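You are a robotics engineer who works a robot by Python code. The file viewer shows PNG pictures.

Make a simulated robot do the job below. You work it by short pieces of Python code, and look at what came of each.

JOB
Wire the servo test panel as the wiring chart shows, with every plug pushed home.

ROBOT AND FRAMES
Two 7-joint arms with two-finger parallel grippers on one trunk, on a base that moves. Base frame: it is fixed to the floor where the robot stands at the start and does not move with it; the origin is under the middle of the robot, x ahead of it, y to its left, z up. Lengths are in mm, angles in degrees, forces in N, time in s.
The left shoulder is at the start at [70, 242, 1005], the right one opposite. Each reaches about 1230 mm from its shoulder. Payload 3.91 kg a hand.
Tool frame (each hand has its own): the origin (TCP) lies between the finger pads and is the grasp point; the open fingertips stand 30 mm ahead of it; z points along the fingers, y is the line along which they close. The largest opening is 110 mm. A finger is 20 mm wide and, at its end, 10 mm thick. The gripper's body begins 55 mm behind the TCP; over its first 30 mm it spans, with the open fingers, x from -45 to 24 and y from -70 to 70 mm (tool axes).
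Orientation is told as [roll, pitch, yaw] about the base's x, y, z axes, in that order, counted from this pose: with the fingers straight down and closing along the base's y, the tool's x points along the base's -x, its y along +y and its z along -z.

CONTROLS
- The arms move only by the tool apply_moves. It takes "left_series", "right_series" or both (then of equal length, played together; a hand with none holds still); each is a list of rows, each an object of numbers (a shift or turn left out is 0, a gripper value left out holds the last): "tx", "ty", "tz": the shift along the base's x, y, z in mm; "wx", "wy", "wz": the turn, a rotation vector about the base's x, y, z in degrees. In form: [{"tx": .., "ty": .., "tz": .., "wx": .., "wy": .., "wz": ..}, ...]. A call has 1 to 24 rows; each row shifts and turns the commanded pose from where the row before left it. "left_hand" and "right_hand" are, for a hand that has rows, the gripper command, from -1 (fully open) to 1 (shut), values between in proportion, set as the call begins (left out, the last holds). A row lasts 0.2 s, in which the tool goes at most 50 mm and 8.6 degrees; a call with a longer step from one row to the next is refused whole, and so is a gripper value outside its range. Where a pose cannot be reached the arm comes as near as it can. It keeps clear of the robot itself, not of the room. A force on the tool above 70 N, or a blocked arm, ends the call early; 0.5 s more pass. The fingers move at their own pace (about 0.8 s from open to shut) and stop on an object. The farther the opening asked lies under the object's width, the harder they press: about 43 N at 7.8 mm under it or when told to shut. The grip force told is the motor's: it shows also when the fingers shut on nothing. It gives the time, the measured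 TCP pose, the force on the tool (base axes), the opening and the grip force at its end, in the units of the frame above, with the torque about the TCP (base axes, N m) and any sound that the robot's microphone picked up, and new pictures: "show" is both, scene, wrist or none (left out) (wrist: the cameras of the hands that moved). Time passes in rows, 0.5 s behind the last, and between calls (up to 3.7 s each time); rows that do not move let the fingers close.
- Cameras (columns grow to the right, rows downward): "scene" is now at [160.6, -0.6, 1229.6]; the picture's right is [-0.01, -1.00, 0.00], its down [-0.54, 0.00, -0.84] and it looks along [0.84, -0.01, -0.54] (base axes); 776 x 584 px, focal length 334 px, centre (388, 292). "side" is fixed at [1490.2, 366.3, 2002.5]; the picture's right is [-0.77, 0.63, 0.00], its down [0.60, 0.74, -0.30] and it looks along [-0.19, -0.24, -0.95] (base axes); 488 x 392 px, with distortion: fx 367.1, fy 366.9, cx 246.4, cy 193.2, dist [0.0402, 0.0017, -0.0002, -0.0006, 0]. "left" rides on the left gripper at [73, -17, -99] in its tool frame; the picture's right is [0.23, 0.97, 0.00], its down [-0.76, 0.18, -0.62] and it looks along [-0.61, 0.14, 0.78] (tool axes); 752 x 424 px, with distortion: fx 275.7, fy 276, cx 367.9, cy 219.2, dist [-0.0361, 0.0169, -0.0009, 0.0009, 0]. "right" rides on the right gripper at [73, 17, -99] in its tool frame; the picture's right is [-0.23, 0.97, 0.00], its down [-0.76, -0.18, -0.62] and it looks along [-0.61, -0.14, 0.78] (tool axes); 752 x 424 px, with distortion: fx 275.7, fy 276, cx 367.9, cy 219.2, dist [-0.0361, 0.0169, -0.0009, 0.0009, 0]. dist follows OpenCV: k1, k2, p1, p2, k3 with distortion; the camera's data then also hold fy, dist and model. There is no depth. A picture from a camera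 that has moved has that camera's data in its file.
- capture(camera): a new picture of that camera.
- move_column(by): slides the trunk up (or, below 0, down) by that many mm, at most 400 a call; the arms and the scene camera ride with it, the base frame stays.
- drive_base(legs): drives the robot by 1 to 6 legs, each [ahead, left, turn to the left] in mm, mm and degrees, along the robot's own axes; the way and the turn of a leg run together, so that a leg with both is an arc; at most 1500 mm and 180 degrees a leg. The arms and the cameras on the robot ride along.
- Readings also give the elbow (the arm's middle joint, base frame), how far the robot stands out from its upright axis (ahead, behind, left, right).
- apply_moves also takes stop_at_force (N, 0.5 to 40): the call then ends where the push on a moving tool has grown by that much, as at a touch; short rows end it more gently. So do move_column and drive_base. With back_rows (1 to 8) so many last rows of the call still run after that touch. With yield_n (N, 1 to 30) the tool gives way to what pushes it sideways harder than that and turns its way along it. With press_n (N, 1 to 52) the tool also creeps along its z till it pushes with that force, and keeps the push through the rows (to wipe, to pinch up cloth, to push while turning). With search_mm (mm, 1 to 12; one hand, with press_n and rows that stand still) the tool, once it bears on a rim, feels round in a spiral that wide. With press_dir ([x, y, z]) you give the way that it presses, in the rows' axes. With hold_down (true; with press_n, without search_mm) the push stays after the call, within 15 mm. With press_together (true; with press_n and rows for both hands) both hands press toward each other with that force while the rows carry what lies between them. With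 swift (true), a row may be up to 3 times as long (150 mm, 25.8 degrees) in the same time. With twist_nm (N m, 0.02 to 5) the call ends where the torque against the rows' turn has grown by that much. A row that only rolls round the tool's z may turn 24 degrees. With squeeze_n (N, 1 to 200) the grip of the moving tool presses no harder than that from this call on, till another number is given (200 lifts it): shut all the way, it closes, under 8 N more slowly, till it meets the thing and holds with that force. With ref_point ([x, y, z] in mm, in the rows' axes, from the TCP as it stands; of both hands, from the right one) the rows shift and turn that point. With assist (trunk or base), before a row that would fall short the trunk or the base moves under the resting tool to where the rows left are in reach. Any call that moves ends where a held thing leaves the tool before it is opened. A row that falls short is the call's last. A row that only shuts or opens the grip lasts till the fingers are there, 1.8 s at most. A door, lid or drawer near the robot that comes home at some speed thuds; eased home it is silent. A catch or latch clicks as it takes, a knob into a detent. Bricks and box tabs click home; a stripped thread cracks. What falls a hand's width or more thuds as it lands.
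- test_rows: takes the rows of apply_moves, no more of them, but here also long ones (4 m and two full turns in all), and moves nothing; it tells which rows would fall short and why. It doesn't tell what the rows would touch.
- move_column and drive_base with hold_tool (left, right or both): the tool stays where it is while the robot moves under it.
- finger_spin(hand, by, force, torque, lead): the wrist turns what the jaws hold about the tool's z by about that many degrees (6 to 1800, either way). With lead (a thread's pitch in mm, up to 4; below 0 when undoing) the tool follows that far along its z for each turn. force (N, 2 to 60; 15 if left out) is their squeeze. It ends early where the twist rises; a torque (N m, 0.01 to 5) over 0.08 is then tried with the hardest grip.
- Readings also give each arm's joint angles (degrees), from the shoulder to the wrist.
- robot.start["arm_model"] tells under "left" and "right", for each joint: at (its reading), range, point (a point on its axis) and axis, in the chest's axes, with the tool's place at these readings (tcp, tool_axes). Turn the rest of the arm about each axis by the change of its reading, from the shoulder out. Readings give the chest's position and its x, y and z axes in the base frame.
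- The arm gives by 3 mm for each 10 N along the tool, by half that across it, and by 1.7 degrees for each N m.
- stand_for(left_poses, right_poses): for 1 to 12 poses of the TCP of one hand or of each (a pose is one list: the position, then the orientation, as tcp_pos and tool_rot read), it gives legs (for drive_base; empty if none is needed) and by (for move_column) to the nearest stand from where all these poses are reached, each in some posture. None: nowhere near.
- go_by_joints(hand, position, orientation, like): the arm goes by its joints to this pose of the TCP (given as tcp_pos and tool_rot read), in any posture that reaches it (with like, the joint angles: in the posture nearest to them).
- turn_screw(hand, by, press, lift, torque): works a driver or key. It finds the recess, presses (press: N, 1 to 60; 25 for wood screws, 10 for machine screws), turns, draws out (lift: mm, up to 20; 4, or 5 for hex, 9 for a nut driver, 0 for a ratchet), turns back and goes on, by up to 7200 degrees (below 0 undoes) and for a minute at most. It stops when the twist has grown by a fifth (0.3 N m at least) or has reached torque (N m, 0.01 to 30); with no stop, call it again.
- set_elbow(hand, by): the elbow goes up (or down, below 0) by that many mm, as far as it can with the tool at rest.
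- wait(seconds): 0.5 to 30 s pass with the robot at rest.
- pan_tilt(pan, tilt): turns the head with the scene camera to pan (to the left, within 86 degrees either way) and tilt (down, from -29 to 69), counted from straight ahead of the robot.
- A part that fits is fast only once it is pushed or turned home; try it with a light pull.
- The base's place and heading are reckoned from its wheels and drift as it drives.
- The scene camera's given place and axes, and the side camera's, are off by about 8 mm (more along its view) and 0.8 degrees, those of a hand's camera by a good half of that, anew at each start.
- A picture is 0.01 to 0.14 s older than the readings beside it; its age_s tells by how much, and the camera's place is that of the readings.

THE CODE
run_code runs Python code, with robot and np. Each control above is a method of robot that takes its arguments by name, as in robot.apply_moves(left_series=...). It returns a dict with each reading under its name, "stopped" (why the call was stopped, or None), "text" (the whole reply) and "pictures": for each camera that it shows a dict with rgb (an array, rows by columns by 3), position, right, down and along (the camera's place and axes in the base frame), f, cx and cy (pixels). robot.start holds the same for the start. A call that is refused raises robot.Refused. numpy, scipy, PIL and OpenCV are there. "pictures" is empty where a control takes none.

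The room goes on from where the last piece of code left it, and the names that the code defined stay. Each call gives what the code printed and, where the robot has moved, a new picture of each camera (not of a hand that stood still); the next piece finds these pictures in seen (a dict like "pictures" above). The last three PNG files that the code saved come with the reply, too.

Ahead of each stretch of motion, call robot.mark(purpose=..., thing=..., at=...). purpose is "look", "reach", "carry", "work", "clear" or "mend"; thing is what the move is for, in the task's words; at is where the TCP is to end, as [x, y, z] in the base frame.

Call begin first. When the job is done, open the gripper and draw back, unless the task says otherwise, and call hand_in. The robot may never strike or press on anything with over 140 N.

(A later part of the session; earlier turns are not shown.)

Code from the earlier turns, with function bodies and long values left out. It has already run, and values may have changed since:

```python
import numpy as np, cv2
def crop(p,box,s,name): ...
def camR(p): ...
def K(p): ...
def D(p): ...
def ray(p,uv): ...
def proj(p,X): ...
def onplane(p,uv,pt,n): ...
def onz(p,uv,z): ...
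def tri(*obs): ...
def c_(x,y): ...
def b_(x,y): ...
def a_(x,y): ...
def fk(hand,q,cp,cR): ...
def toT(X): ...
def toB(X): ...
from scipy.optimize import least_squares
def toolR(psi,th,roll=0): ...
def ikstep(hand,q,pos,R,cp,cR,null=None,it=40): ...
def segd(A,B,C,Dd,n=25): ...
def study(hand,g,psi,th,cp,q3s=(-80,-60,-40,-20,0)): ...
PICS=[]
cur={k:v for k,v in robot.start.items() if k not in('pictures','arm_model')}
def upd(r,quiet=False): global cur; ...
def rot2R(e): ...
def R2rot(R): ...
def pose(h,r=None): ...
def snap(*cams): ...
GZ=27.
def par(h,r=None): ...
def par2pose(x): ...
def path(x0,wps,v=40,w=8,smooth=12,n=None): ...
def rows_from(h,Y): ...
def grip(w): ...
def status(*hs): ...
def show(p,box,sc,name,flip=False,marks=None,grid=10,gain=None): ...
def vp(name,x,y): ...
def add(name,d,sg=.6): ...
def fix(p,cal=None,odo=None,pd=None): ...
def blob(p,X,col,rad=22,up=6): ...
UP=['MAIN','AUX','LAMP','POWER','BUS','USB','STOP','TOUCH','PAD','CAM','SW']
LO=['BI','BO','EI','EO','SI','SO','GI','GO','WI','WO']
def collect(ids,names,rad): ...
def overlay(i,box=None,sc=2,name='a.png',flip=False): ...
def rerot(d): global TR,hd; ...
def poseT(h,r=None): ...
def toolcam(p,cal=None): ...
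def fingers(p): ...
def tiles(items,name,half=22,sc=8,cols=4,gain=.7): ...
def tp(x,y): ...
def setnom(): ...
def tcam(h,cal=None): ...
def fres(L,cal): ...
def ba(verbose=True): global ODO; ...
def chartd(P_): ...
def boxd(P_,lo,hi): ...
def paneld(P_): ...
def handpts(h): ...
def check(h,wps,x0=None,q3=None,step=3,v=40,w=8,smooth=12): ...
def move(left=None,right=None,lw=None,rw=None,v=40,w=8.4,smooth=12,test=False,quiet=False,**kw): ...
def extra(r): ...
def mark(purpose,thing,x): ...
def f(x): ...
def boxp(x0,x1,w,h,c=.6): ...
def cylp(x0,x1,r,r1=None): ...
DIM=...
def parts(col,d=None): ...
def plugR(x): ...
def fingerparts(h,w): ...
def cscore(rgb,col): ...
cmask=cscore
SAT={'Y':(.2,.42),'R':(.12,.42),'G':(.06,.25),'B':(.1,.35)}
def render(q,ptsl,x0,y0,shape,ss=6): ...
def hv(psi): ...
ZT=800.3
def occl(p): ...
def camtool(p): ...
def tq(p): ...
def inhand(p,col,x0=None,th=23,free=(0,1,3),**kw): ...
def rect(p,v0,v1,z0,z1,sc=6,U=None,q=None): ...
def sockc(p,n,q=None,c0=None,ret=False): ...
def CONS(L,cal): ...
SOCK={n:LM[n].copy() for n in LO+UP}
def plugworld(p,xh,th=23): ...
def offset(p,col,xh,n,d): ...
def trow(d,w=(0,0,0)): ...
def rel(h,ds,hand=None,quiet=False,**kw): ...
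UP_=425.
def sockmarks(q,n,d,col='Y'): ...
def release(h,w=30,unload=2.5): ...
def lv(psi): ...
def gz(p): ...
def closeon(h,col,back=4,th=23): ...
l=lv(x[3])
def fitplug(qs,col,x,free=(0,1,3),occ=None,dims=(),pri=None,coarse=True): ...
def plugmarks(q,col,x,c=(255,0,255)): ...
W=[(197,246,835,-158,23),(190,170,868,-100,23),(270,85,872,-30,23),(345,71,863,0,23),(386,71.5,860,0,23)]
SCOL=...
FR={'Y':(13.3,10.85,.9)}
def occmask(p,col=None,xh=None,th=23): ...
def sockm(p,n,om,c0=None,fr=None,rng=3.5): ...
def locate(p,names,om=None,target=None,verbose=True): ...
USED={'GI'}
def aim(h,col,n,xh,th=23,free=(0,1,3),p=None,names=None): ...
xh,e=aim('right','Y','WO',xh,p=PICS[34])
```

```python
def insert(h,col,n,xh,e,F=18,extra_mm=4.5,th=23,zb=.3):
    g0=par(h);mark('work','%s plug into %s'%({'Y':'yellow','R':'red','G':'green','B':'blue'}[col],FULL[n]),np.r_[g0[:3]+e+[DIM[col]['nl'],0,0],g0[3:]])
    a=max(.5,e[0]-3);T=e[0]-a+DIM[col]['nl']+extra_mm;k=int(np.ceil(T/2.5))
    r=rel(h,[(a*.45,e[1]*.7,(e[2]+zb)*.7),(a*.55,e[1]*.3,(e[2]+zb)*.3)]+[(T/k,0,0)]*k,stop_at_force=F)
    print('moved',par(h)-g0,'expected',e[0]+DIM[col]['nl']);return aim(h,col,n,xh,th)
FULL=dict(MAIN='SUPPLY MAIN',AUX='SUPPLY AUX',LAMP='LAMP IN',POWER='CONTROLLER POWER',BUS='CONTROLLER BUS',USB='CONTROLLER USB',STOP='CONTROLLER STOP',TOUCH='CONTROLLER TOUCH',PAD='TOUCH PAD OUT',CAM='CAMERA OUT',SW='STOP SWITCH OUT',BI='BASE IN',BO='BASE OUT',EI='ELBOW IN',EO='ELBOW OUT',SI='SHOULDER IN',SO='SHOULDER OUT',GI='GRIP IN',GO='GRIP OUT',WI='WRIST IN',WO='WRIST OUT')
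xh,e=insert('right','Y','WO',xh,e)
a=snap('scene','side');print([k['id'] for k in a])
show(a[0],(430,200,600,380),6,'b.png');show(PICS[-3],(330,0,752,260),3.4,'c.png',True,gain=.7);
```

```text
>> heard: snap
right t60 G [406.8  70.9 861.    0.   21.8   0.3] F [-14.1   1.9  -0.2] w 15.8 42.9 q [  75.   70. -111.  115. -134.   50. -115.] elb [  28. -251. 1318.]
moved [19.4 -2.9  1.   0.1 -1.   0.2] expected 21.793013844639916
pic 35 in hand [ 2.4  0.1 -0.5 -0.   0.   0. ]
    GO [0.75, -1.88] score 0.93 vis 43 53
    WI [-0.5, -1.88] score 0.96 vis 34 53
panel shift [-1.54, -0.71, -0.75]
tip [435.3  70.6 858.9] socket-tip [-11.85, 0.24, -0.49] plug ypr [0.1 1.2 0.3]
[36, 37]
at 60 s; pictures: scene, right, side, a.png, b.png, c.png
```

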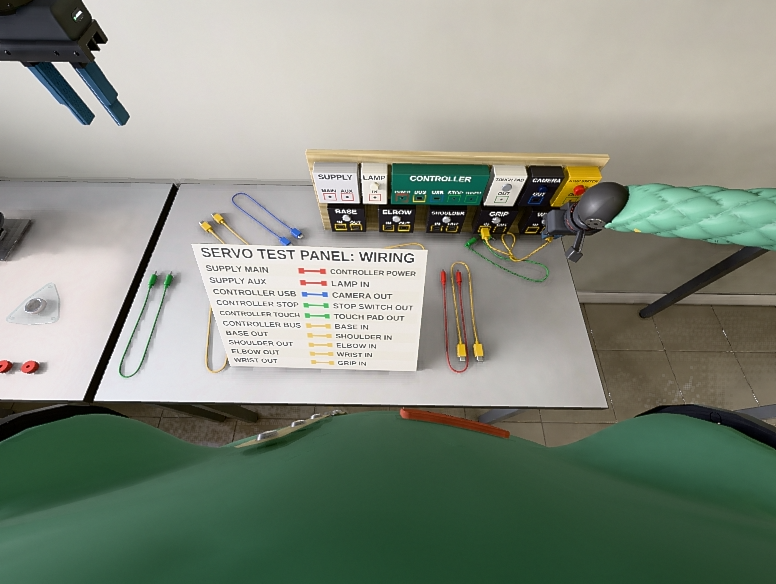

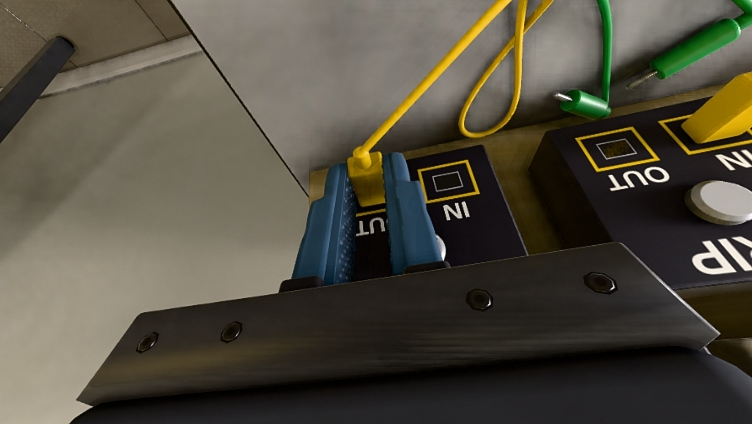

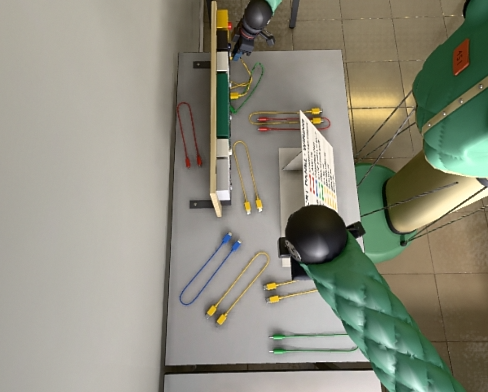

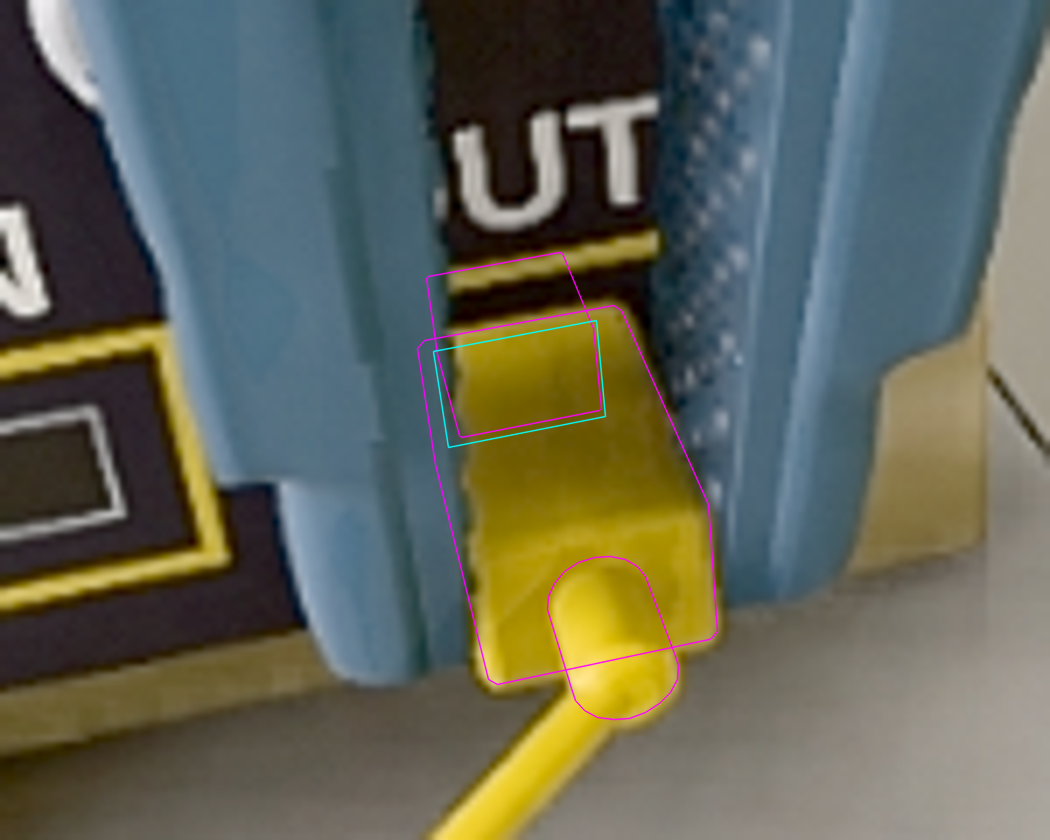

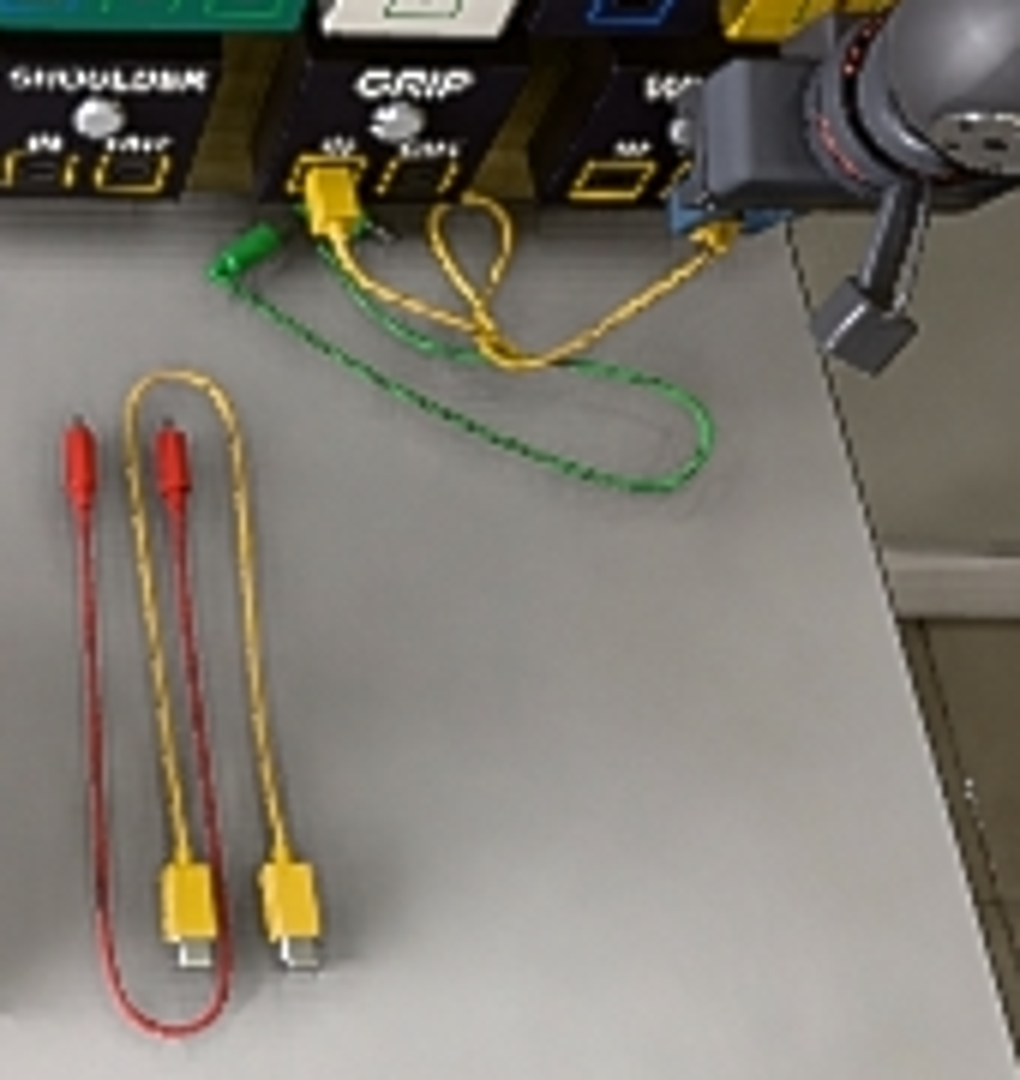

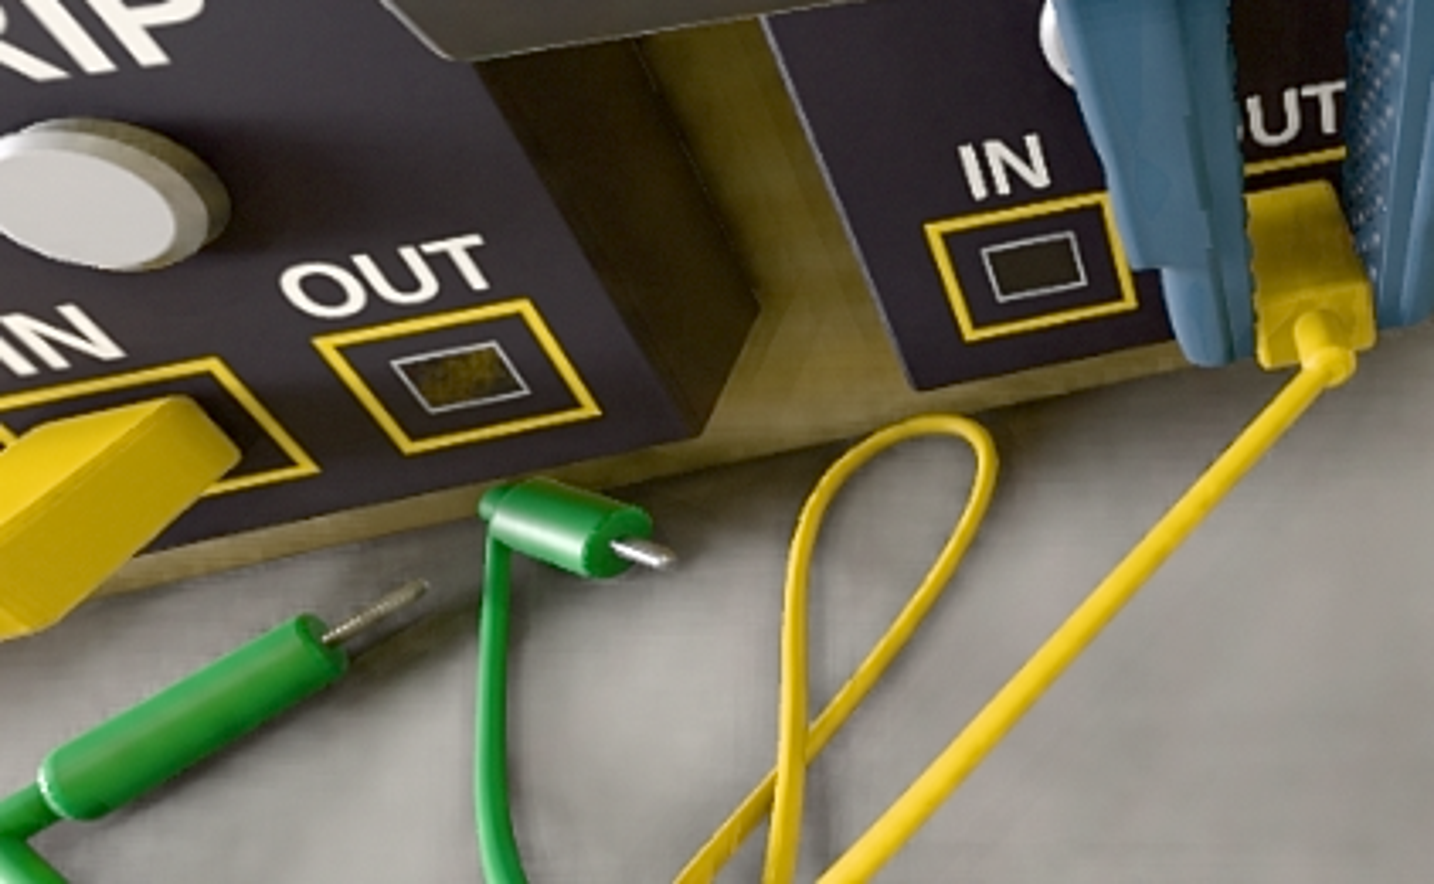

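```python
USED.add('WO')
qs=fix(a[0])
for xy in[(225,272),(330,335),(480,425),(600,475),(660,487),(700,462),(711,430),(695,400),(650,375),(560,360),(440,350),(370,310)]: print(xy,onz(qs,vp('b.png',*xy),ZT+1.8))
show(a[1],(220,40,290,130),11,'a.png');
c=tcam('right')
for uv in[(625,243),(137,314),(719,335),(77,399)]: print(onplane(c,uv,[24,0,0],np.array([1.,0,0])))
show(PICS[34],(400,0,700,170),4.6,'c.png',True,gain=.7);
```

```text
(225, 272) [413.8 268.6 802.1]
(330, 335) [380.1 224.5 802.1]
(480, 425) [334.  164.  802.1]
(600, 475) [309.5 115.6 802.1]
(660, 487) [304.   90.5 802.1]
(700, 462) [316.9  70.5 802.1]
(711, 430) [333.3  62.2 802.1]
(695, 400) [348.7  66.1 802.1]
(650, 375) [361.5  83.6 802.1]
(560, 360) [368.7 122.6 802.1]
(440, 350) [373.  175.9 802.1]
(370, 310) [394.1 204.6 802.1]
[ 24.   54.9 -56.9]
[ 24.  -54.2 -56.5]
[ 24.   54.2 -75. ]
[ 24.  -53.6 -74.8]
at 60 s; pictures: a.png, c.png
```

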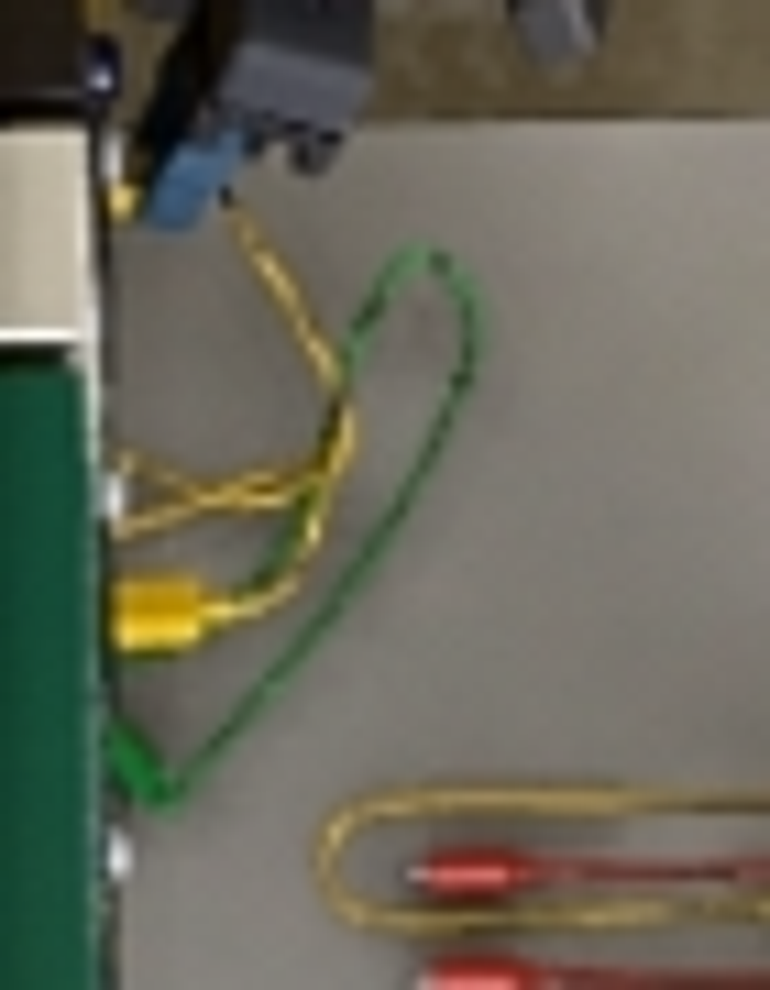

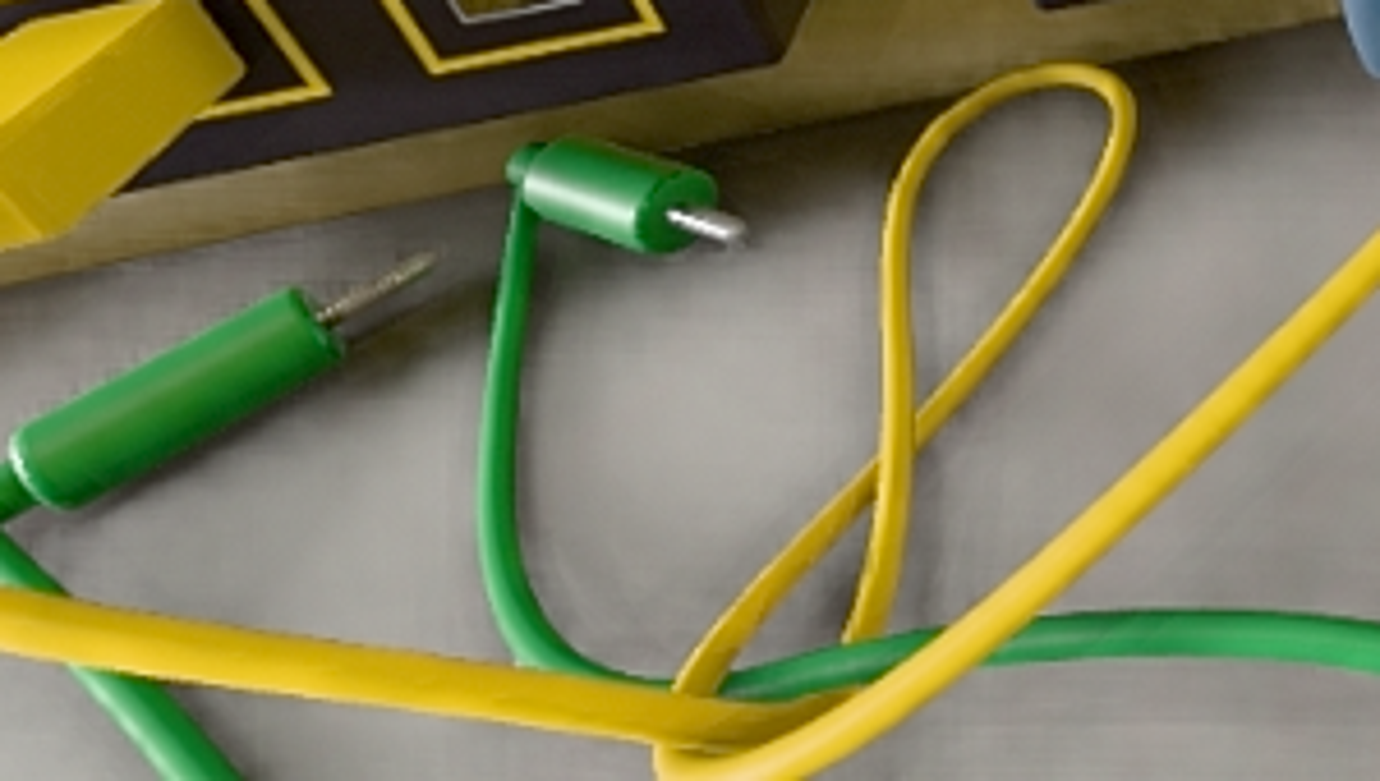

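```python
mark('clear','plug in WRIST OUT',(385,70,890,0,23));release('right',28)
mark('mend','green cable pushed under the panel',(333,62,804,0,0))
move(right=[(385,69,892,0,22),(350,62,880,0,12),(331,62,845,0,3)],v=30,w=6)
p=snap('right');print(p['id']);q=fix(p)
show(p,(230,0,600,260),3.8,'a.png',True,gain=.7,marks=[(proj(q,[[333,62,802],[317,70.5,802],[349,66,802]]),(255,0,255))]);
```

```text
right t63 G [330.8  63.3 845.2   0.3   2.9  -0.2] F [ 0.1 -0.1  0.8] w 27.7 0.0 q [  78.   71. -114.  116. -115.   59. -126.] elb [  21. -253. 1319.]
38
at 63 s; pictures: scene, right, side, a.png
```

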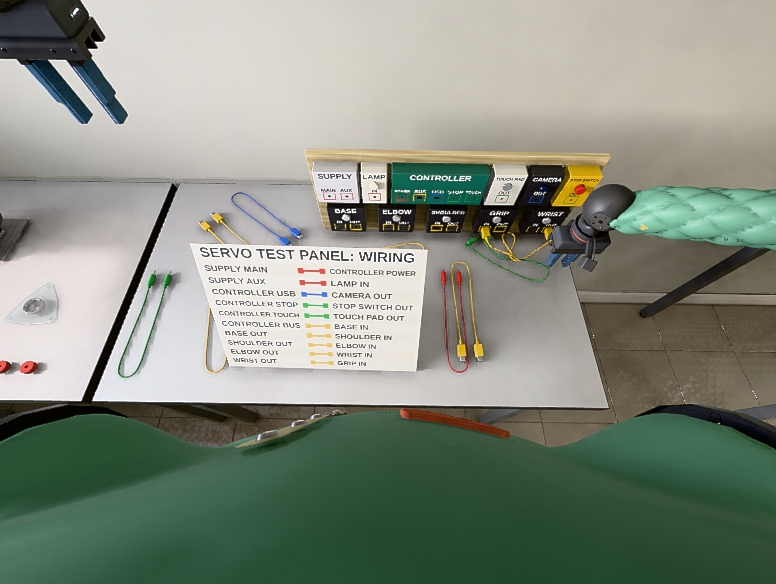

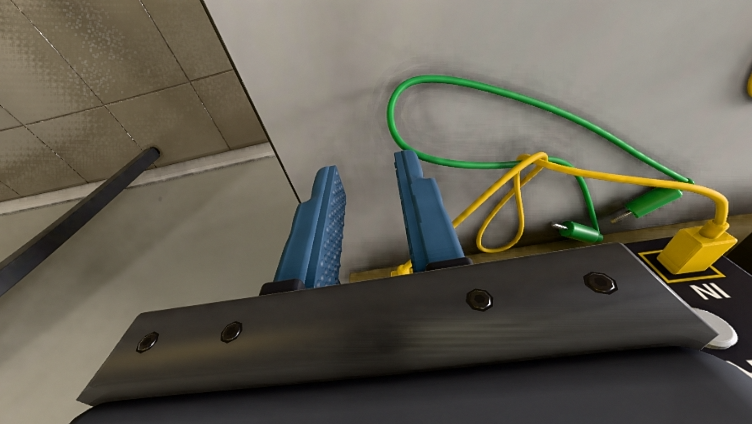

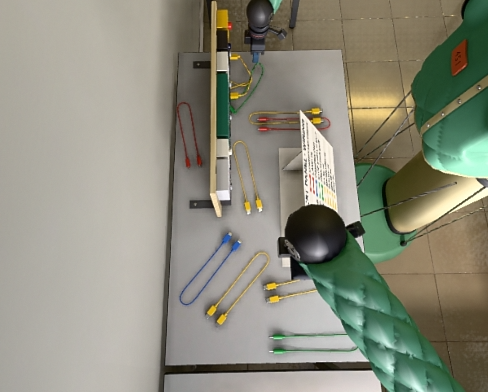

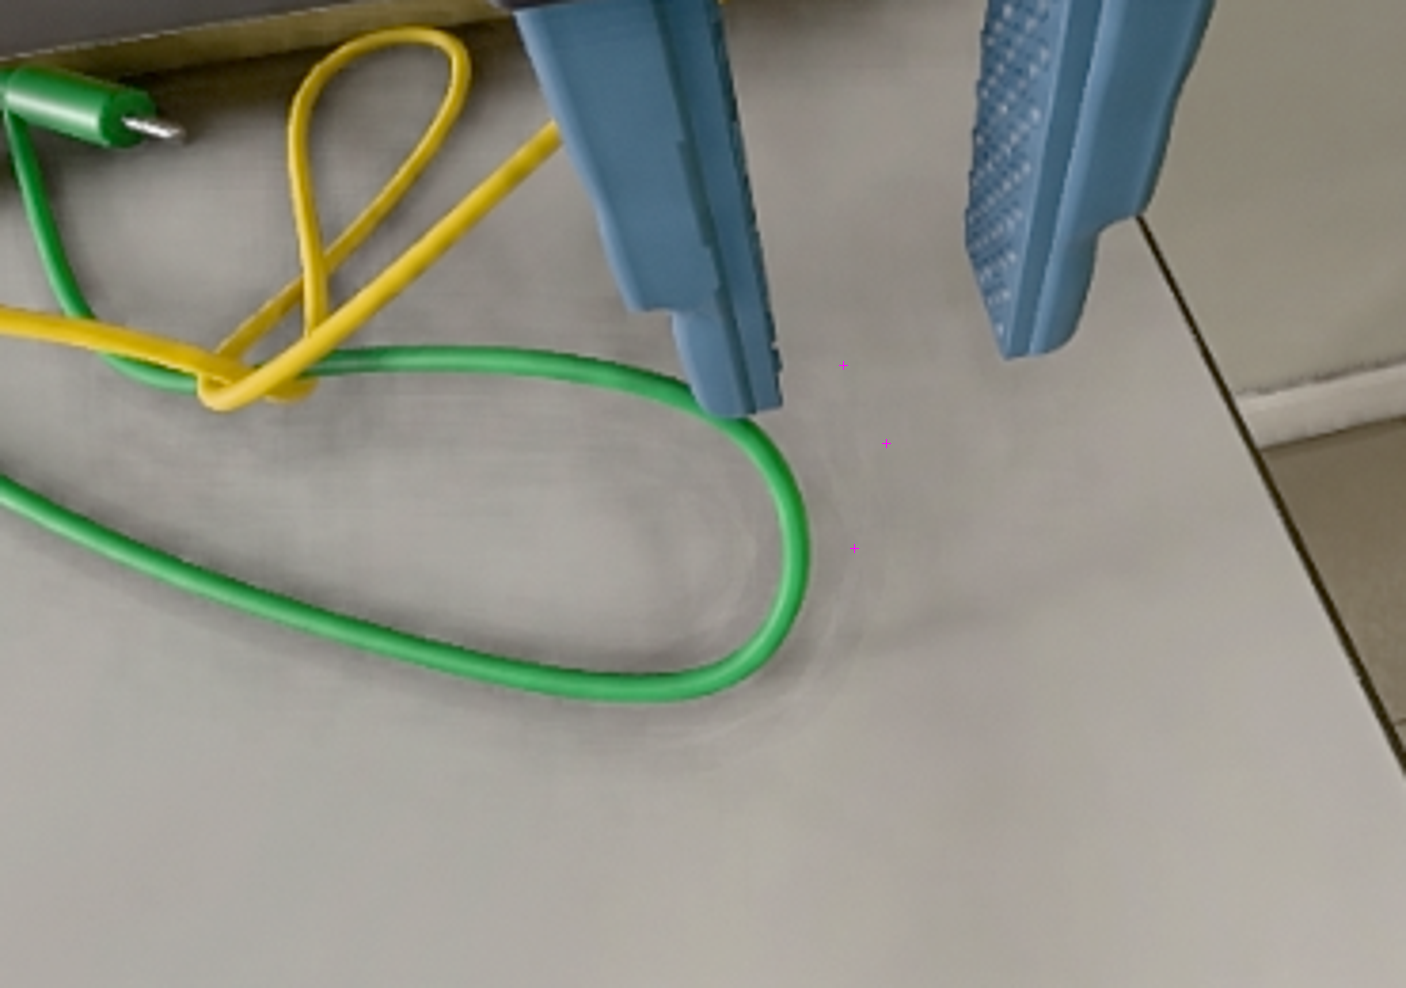

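```python
from scipy.spatial import cKDTree
def ridge(p,col,box=None,th=None):
    m=cscore(p['rgb'],col);m=cv2.GaussianBlur(m,(0,0),1.0);return m
def along_ray(p1,uv,p2,col,zs):
    q1,q2=fix(p1),fix(p2);m=ridge(p2,col);X=np.array([onz(q1,uv,z) for z in zs]);w=proj(q2,X)
    sc=cv2.remap(m,w[:,:1].astype(np.float32),w[:,1:].astype(np.float32),cv2.INTER_LINEAR)[:,0];i=sc.argmax();return X[i],round(float(sc[i]),2)
for xy in[(600,375),(740,425),(785,490),(796,550),(780,620),(730,672),(630,688),(400,645)]:
    print(xy,*along_ray(p,vp('a.png',*xy),PICS[36],'G',np.arange(800,830,.5)),*along_ray(p,vp('a.png',*xy),PICS[37],'G',np.arange(800,830,.5)))
```

```text
(600, 375) [339.  102.5 829.5] 0.1 [342.8 103.6 823.5] 0.08
(740, 425) [326.7  83.8 829.5] 0.13 [326.7  83.8 829.5] 0.1
(785, 490) [317.1  79.2 827. ] 0.18 [317.8  79.2 825.5] 0.08
(796, 550) [310.3  79.1 823. ] 0.16 [310.7  79.2 822. ] 0.07
(780, 620) [309.5  83.4 800. ] 0.14 [304.1  82.9 816. ] 0.1
(730, 672) [300.   90.5 813. ] 0.15 [300.3  90.6 812. ] 0.08
(630, 688) [302.1 104.5 809. ] 0.14 [300.7 103.7 813.5] 0.06
(400, 645) [316.6 137.7 804. ] 0.11 [309.4 130.7 822.5] 0.06
at 63 s; pictures: none, as the robot has not moved
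```

```python
mark('mend','green cable pushed under the panel',(315,78,812,0,0))
move(right=[(316,76,835,0,2),(315,78,812,0,2)],v=14,rw=22,smooth=4)
rel('right',[(0,0,0)],hand=0)
p=snap('right');show(p,(280,60,520,260),4,'b.png',True,gain=.7)
if 1.0<cur['right_width']<5:
    mark('mend','green cable pushed under the panel',(190,60,815,-40,2))
    move(right=[(270,58,818,-15,2),(190,62,818,-50,2)],v=22,w=6)
    s=snap('scene');show(s,(430,200,620,400),5,'a.png');
```

```text
right t64 G [315.   76.7 812.6   0.    2.1   0. ] F [-0.6  0.4  0.2] w 22.0 0.0 q [  75.   69. -115.  115. -117.   57. -123.] elb [  37. -247. 1308.]
right t65 G [315.9  76.8 812.9   0.    2.    0. ] F [-0.4 -0.7  0.2] w 0.1 33.8 q [  75.   69. -115.  116. -117.   57. -123.] elb [  37. -247. 1308.]
at 65 s; pictures: scene, right, side, b.png
```

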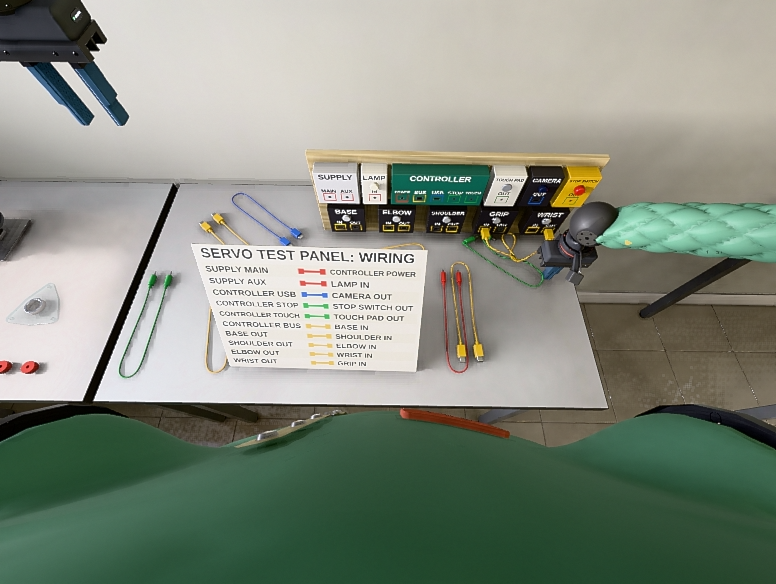

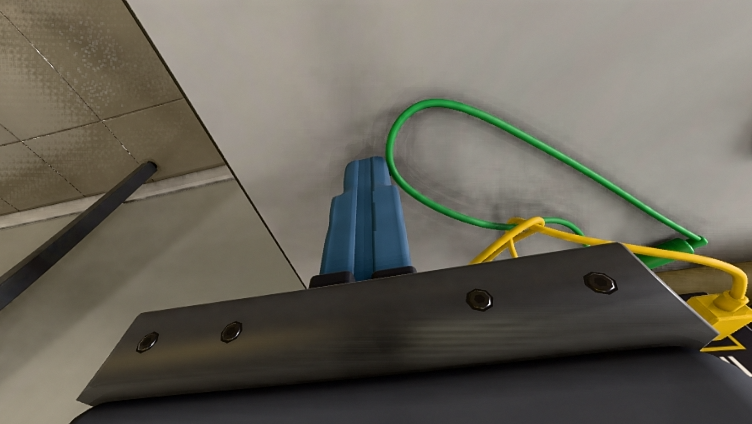

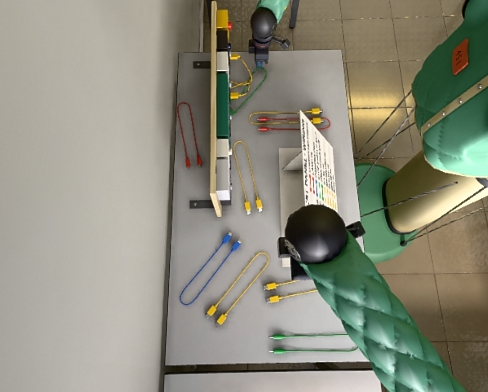

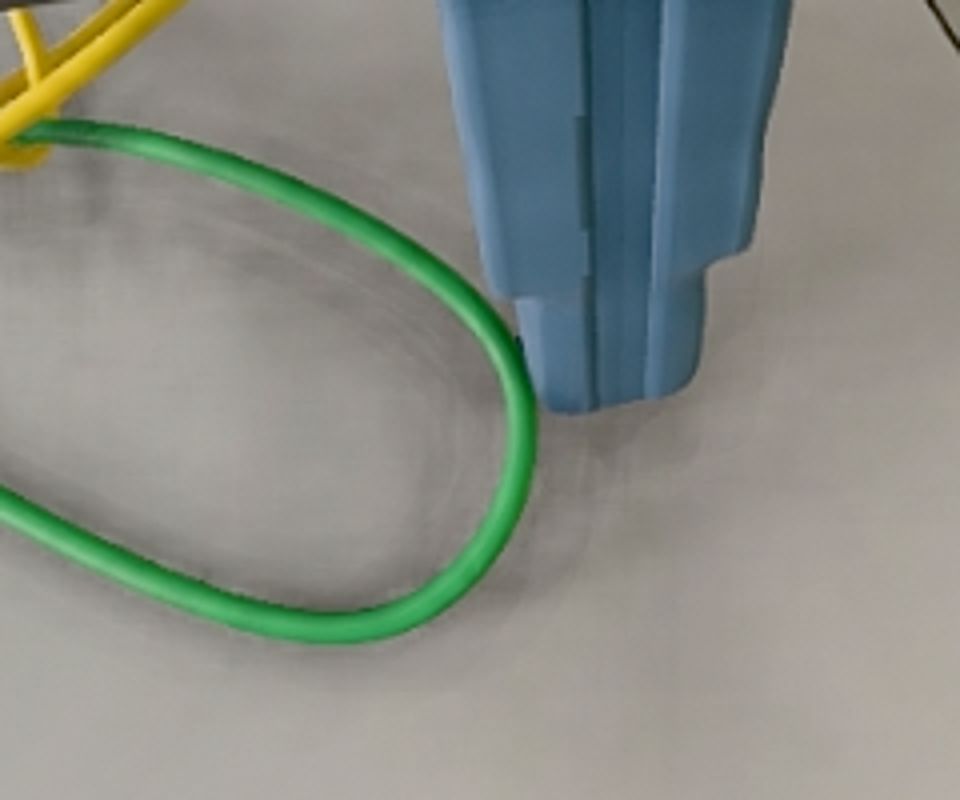

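```python
a=snap('scene','side');q=fix(p)
for xy in[(100,132),(250,172),(400,255),(490,330),(520,410),(500,520),(440,595),(330,630),(180,595),(30,520)]:
    uv=vp('b.png',*xy);print(xy,onz(q,uv,802),*along_ray(p,uv,a[0],'G',np.arange(800,830,.5)),*along_ray(p,uv,a[1],'G',np.arange(800,830,.5)))
show(a[0],(450,215,590,305),9,'a.png');show(a[1],(220,40,290,130),11,'c.png');
```

```text
(100, 132) [377.4 146.3 802. ] [348.6 134.6 829.5] 0.01 [357.5 138.3 821. ] -0.0
(250, 172) [362.9 122.6 802. ] [340.9 116.9 825.5] 0.14 [337.1 115.9 829.5] 0.06
(400, 255) [341.4 101.3 802. ] [324.9  99.7 823.5] 0.16 [326.4  99.8 821.5] 0.08
(490, 330) [325.8  90.5 802. ] [316.7  90.6 816. ] 0.14 [321.2  90.6 809. ] 0.06
(520, 410) [312.8  88.6 802. ] [306.8  88.9 813. ] 0.16 [307.3  88.8 812. ] 0.06
(500, 520) [298.7  93.6 802. ] [296.5  93.5 807. ] 0.14 [296.5  93.5 807. ] 0.07
(440, 595) [291.3 101.9 802. ] [288.4 101.3 809.5] 0.13 [290.3 101.7 804.5] 0.08
(330, 630) [290.2 114.7 802. ] [279.9 109.7 829.5] 0.14 [289.4 114.3 804. ] 0.08
(180, 595) [298.1 131.7 802. ] [298.3 131.9 801.5] 0.12 [293.8 128.6 812. ] 0.08
(30, 520) [311.7 150.1 802. ] [312.2 150.6 801. ] 0.1 [296.8 137.6 829.5] 0.07
at 65 s; pictures: a.png, c.png
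```

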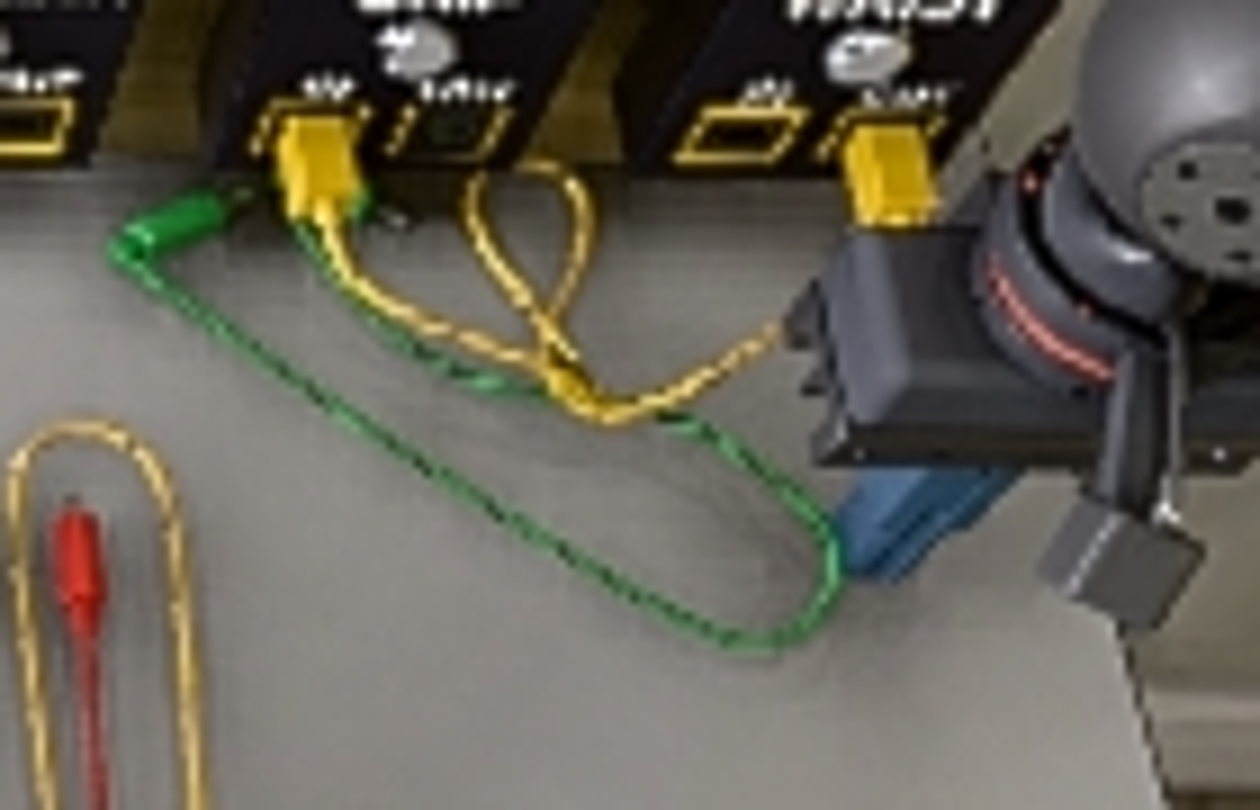

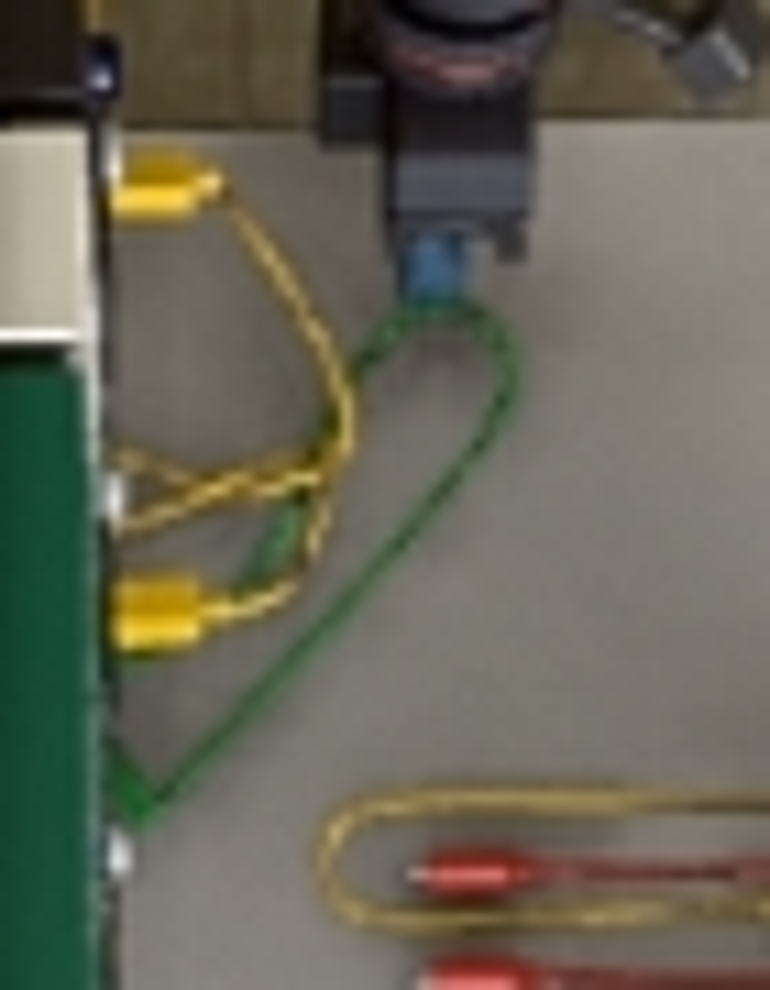

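```python
mark('mend','green cable pushed under the panel',(312,90,805,0,2))
move(right=[(316,75,838,0,2)],v=14)
move(right=[(312,90,840,0,2)],rw=44,v=8)
p=snap('right');q=fix(p)
def foot(q,x,w,z=802):
    R=toolR(*x[3:]);o=[]
    for s_ in(1,-1):
        P_=np.array([(a,s_*(w/2+b),0) for a,b in((-10,0),(10,0),(10,11),(-10,11),(-10,0))])@R.T+x[:3];P_[:,2]=z;o.append((proj(q,P_),(255,0,255),1))
    return o
show(p,(230,20,520,240),4.5,'a.png',True,gain=.7,marks=foot(q,np.array([312,90,805,0,2,0.]),44)+foot(q,np.array([312,90,805,0,2,0.]),44,818));
```

```text
right t66 G [315.8  75.3 837.1  -0.1   2.1   0. ] F [ 0.1 -0.2  0. ] w 0.1 33.2 q [  76.   71. -114.  117. -115.   59. -124.] elb [  25. -252. 1322.]
right t68 G [312.1  88.6 840.6  -0.2   1.9   0.1] F [-0.4  0.6  0. ] w 44.3 0.1 q [  78.   70. -116.  118. -116.   59. -122.] elb [  32. -248. 1320.]
at 68 s; pictures: scene, right, side, a.png
```

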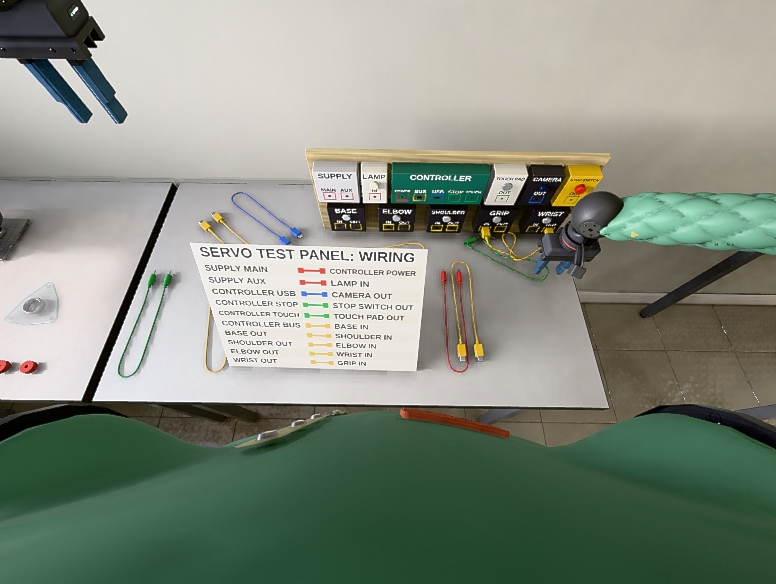

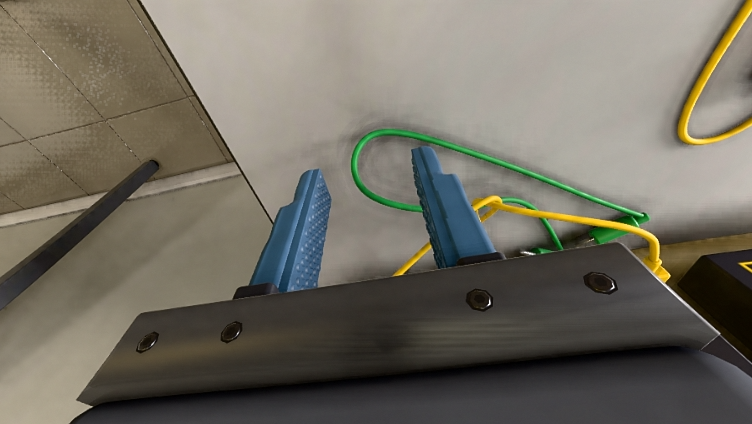

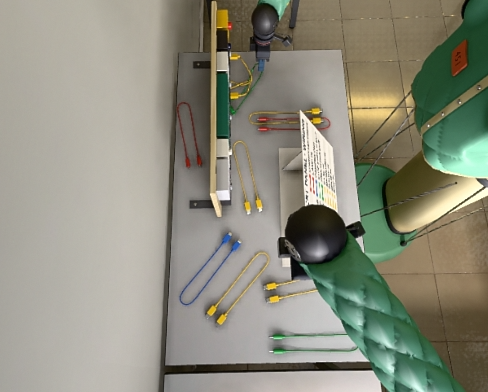

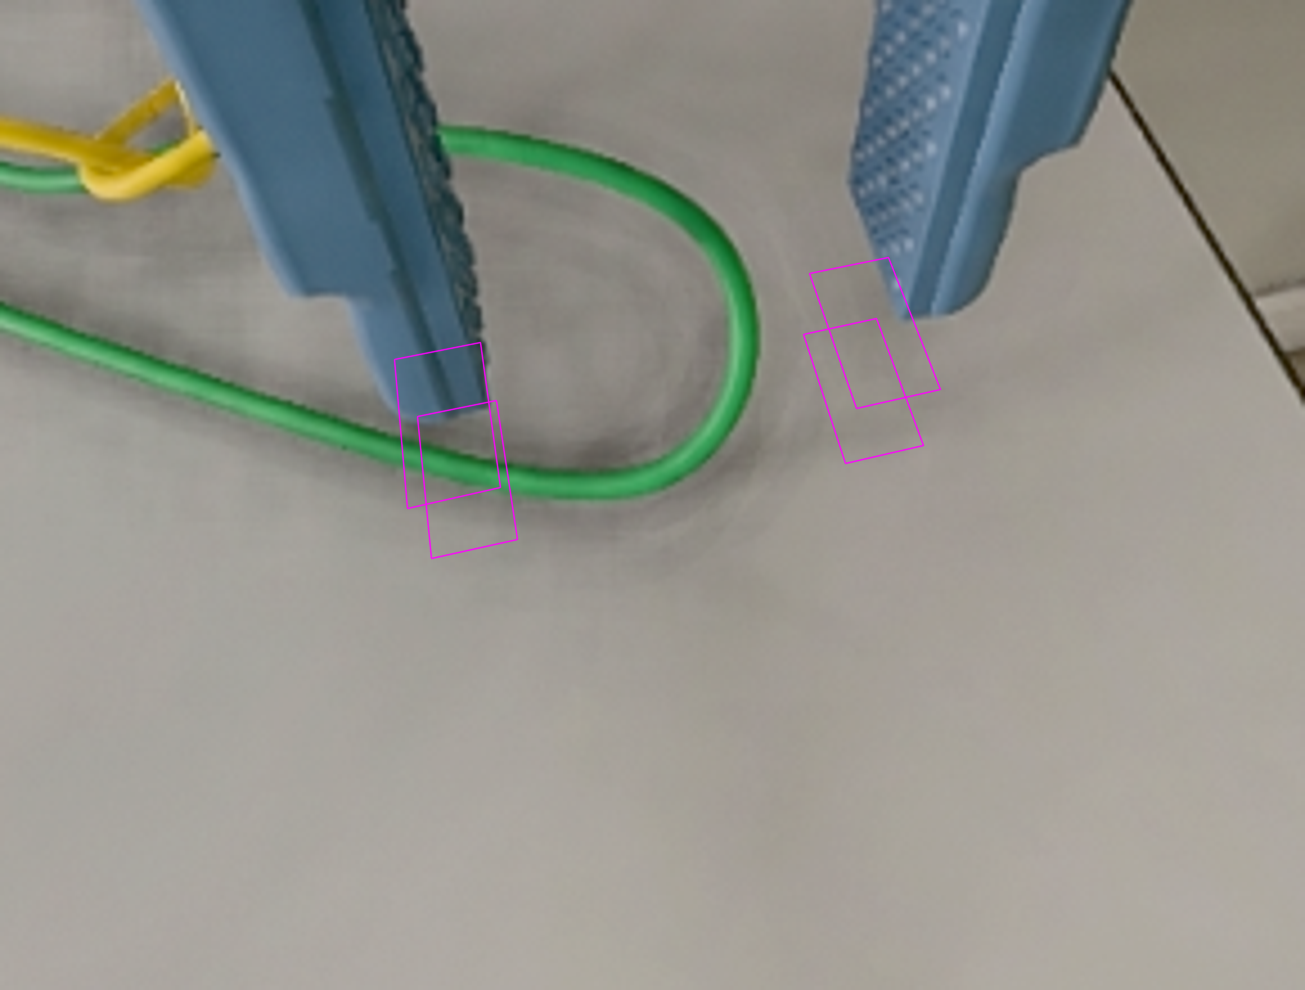

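```python
a=snap('scene','side')
for xy in[(470,140),(600,168),(700,225),(742,330),(715,430),(640,482),(520,480),(420,455),(250,400)]:
    uv=vp('a.png',*xy);print(xy,onz(q,uv,802),*along_ray(p,uv,a[0],'G',np.arange(800,835,.5)),*along_ray(p,uv,a[1],'G',np.arange(800,835,.5)))
gx=np.array([324,78,805,0,2,0.])
show(p,(230,20,520,240),4.5,'a.png',True,gain=.7,marks=foot(q,gx,40,806)+foot(q,gx,40,826));
```

```text
(470, 140) [368.8 110.3 802. ] [358.4 109.7 814.5] 0.12 [342.9 108.7 833. ] 0.09
(600, 168) [358.2  90.8 802. ] [359.7  90.6 800. ] -0.05 [345.9  91.9 818. ] 0.03
(700, 225) [343.8  77.9 802. ] [322.5  82.7 833.5] 0.1 [326.9  81.7 827. ] 0.03
(742, 330) [324.7  76.2 802. ] [313.9  79.4 821.5] 0.13 [325.8  75.9 800. ] -0.01
(715, 430) [310.6  83.7 802. ] [311.6  83.4 800. ] 0.14 [295.6  87.5 834.5] -0.05
(640, 482) [305.8  95.1 802. ] [298.   95.9 820. ] 0.15 [306.7  95.  800. ] 0.02
(520, 480) [309.7 110.5 802. ] [309.9 110.5 801.5] 0.13 [308.3 110.3 805. ] 0.07
(420, 455) [316.2 123.1 802. ] [317.2 123.4 800. ] 0.11 [309.  121.2 816.5] 0.06
(250, 400) [329.8 145.6 802. ] [330.9 146.1 800. ] 0.1 [324.5 143.1 811. ] 0.07
at 68 s; pictures: a.png
```

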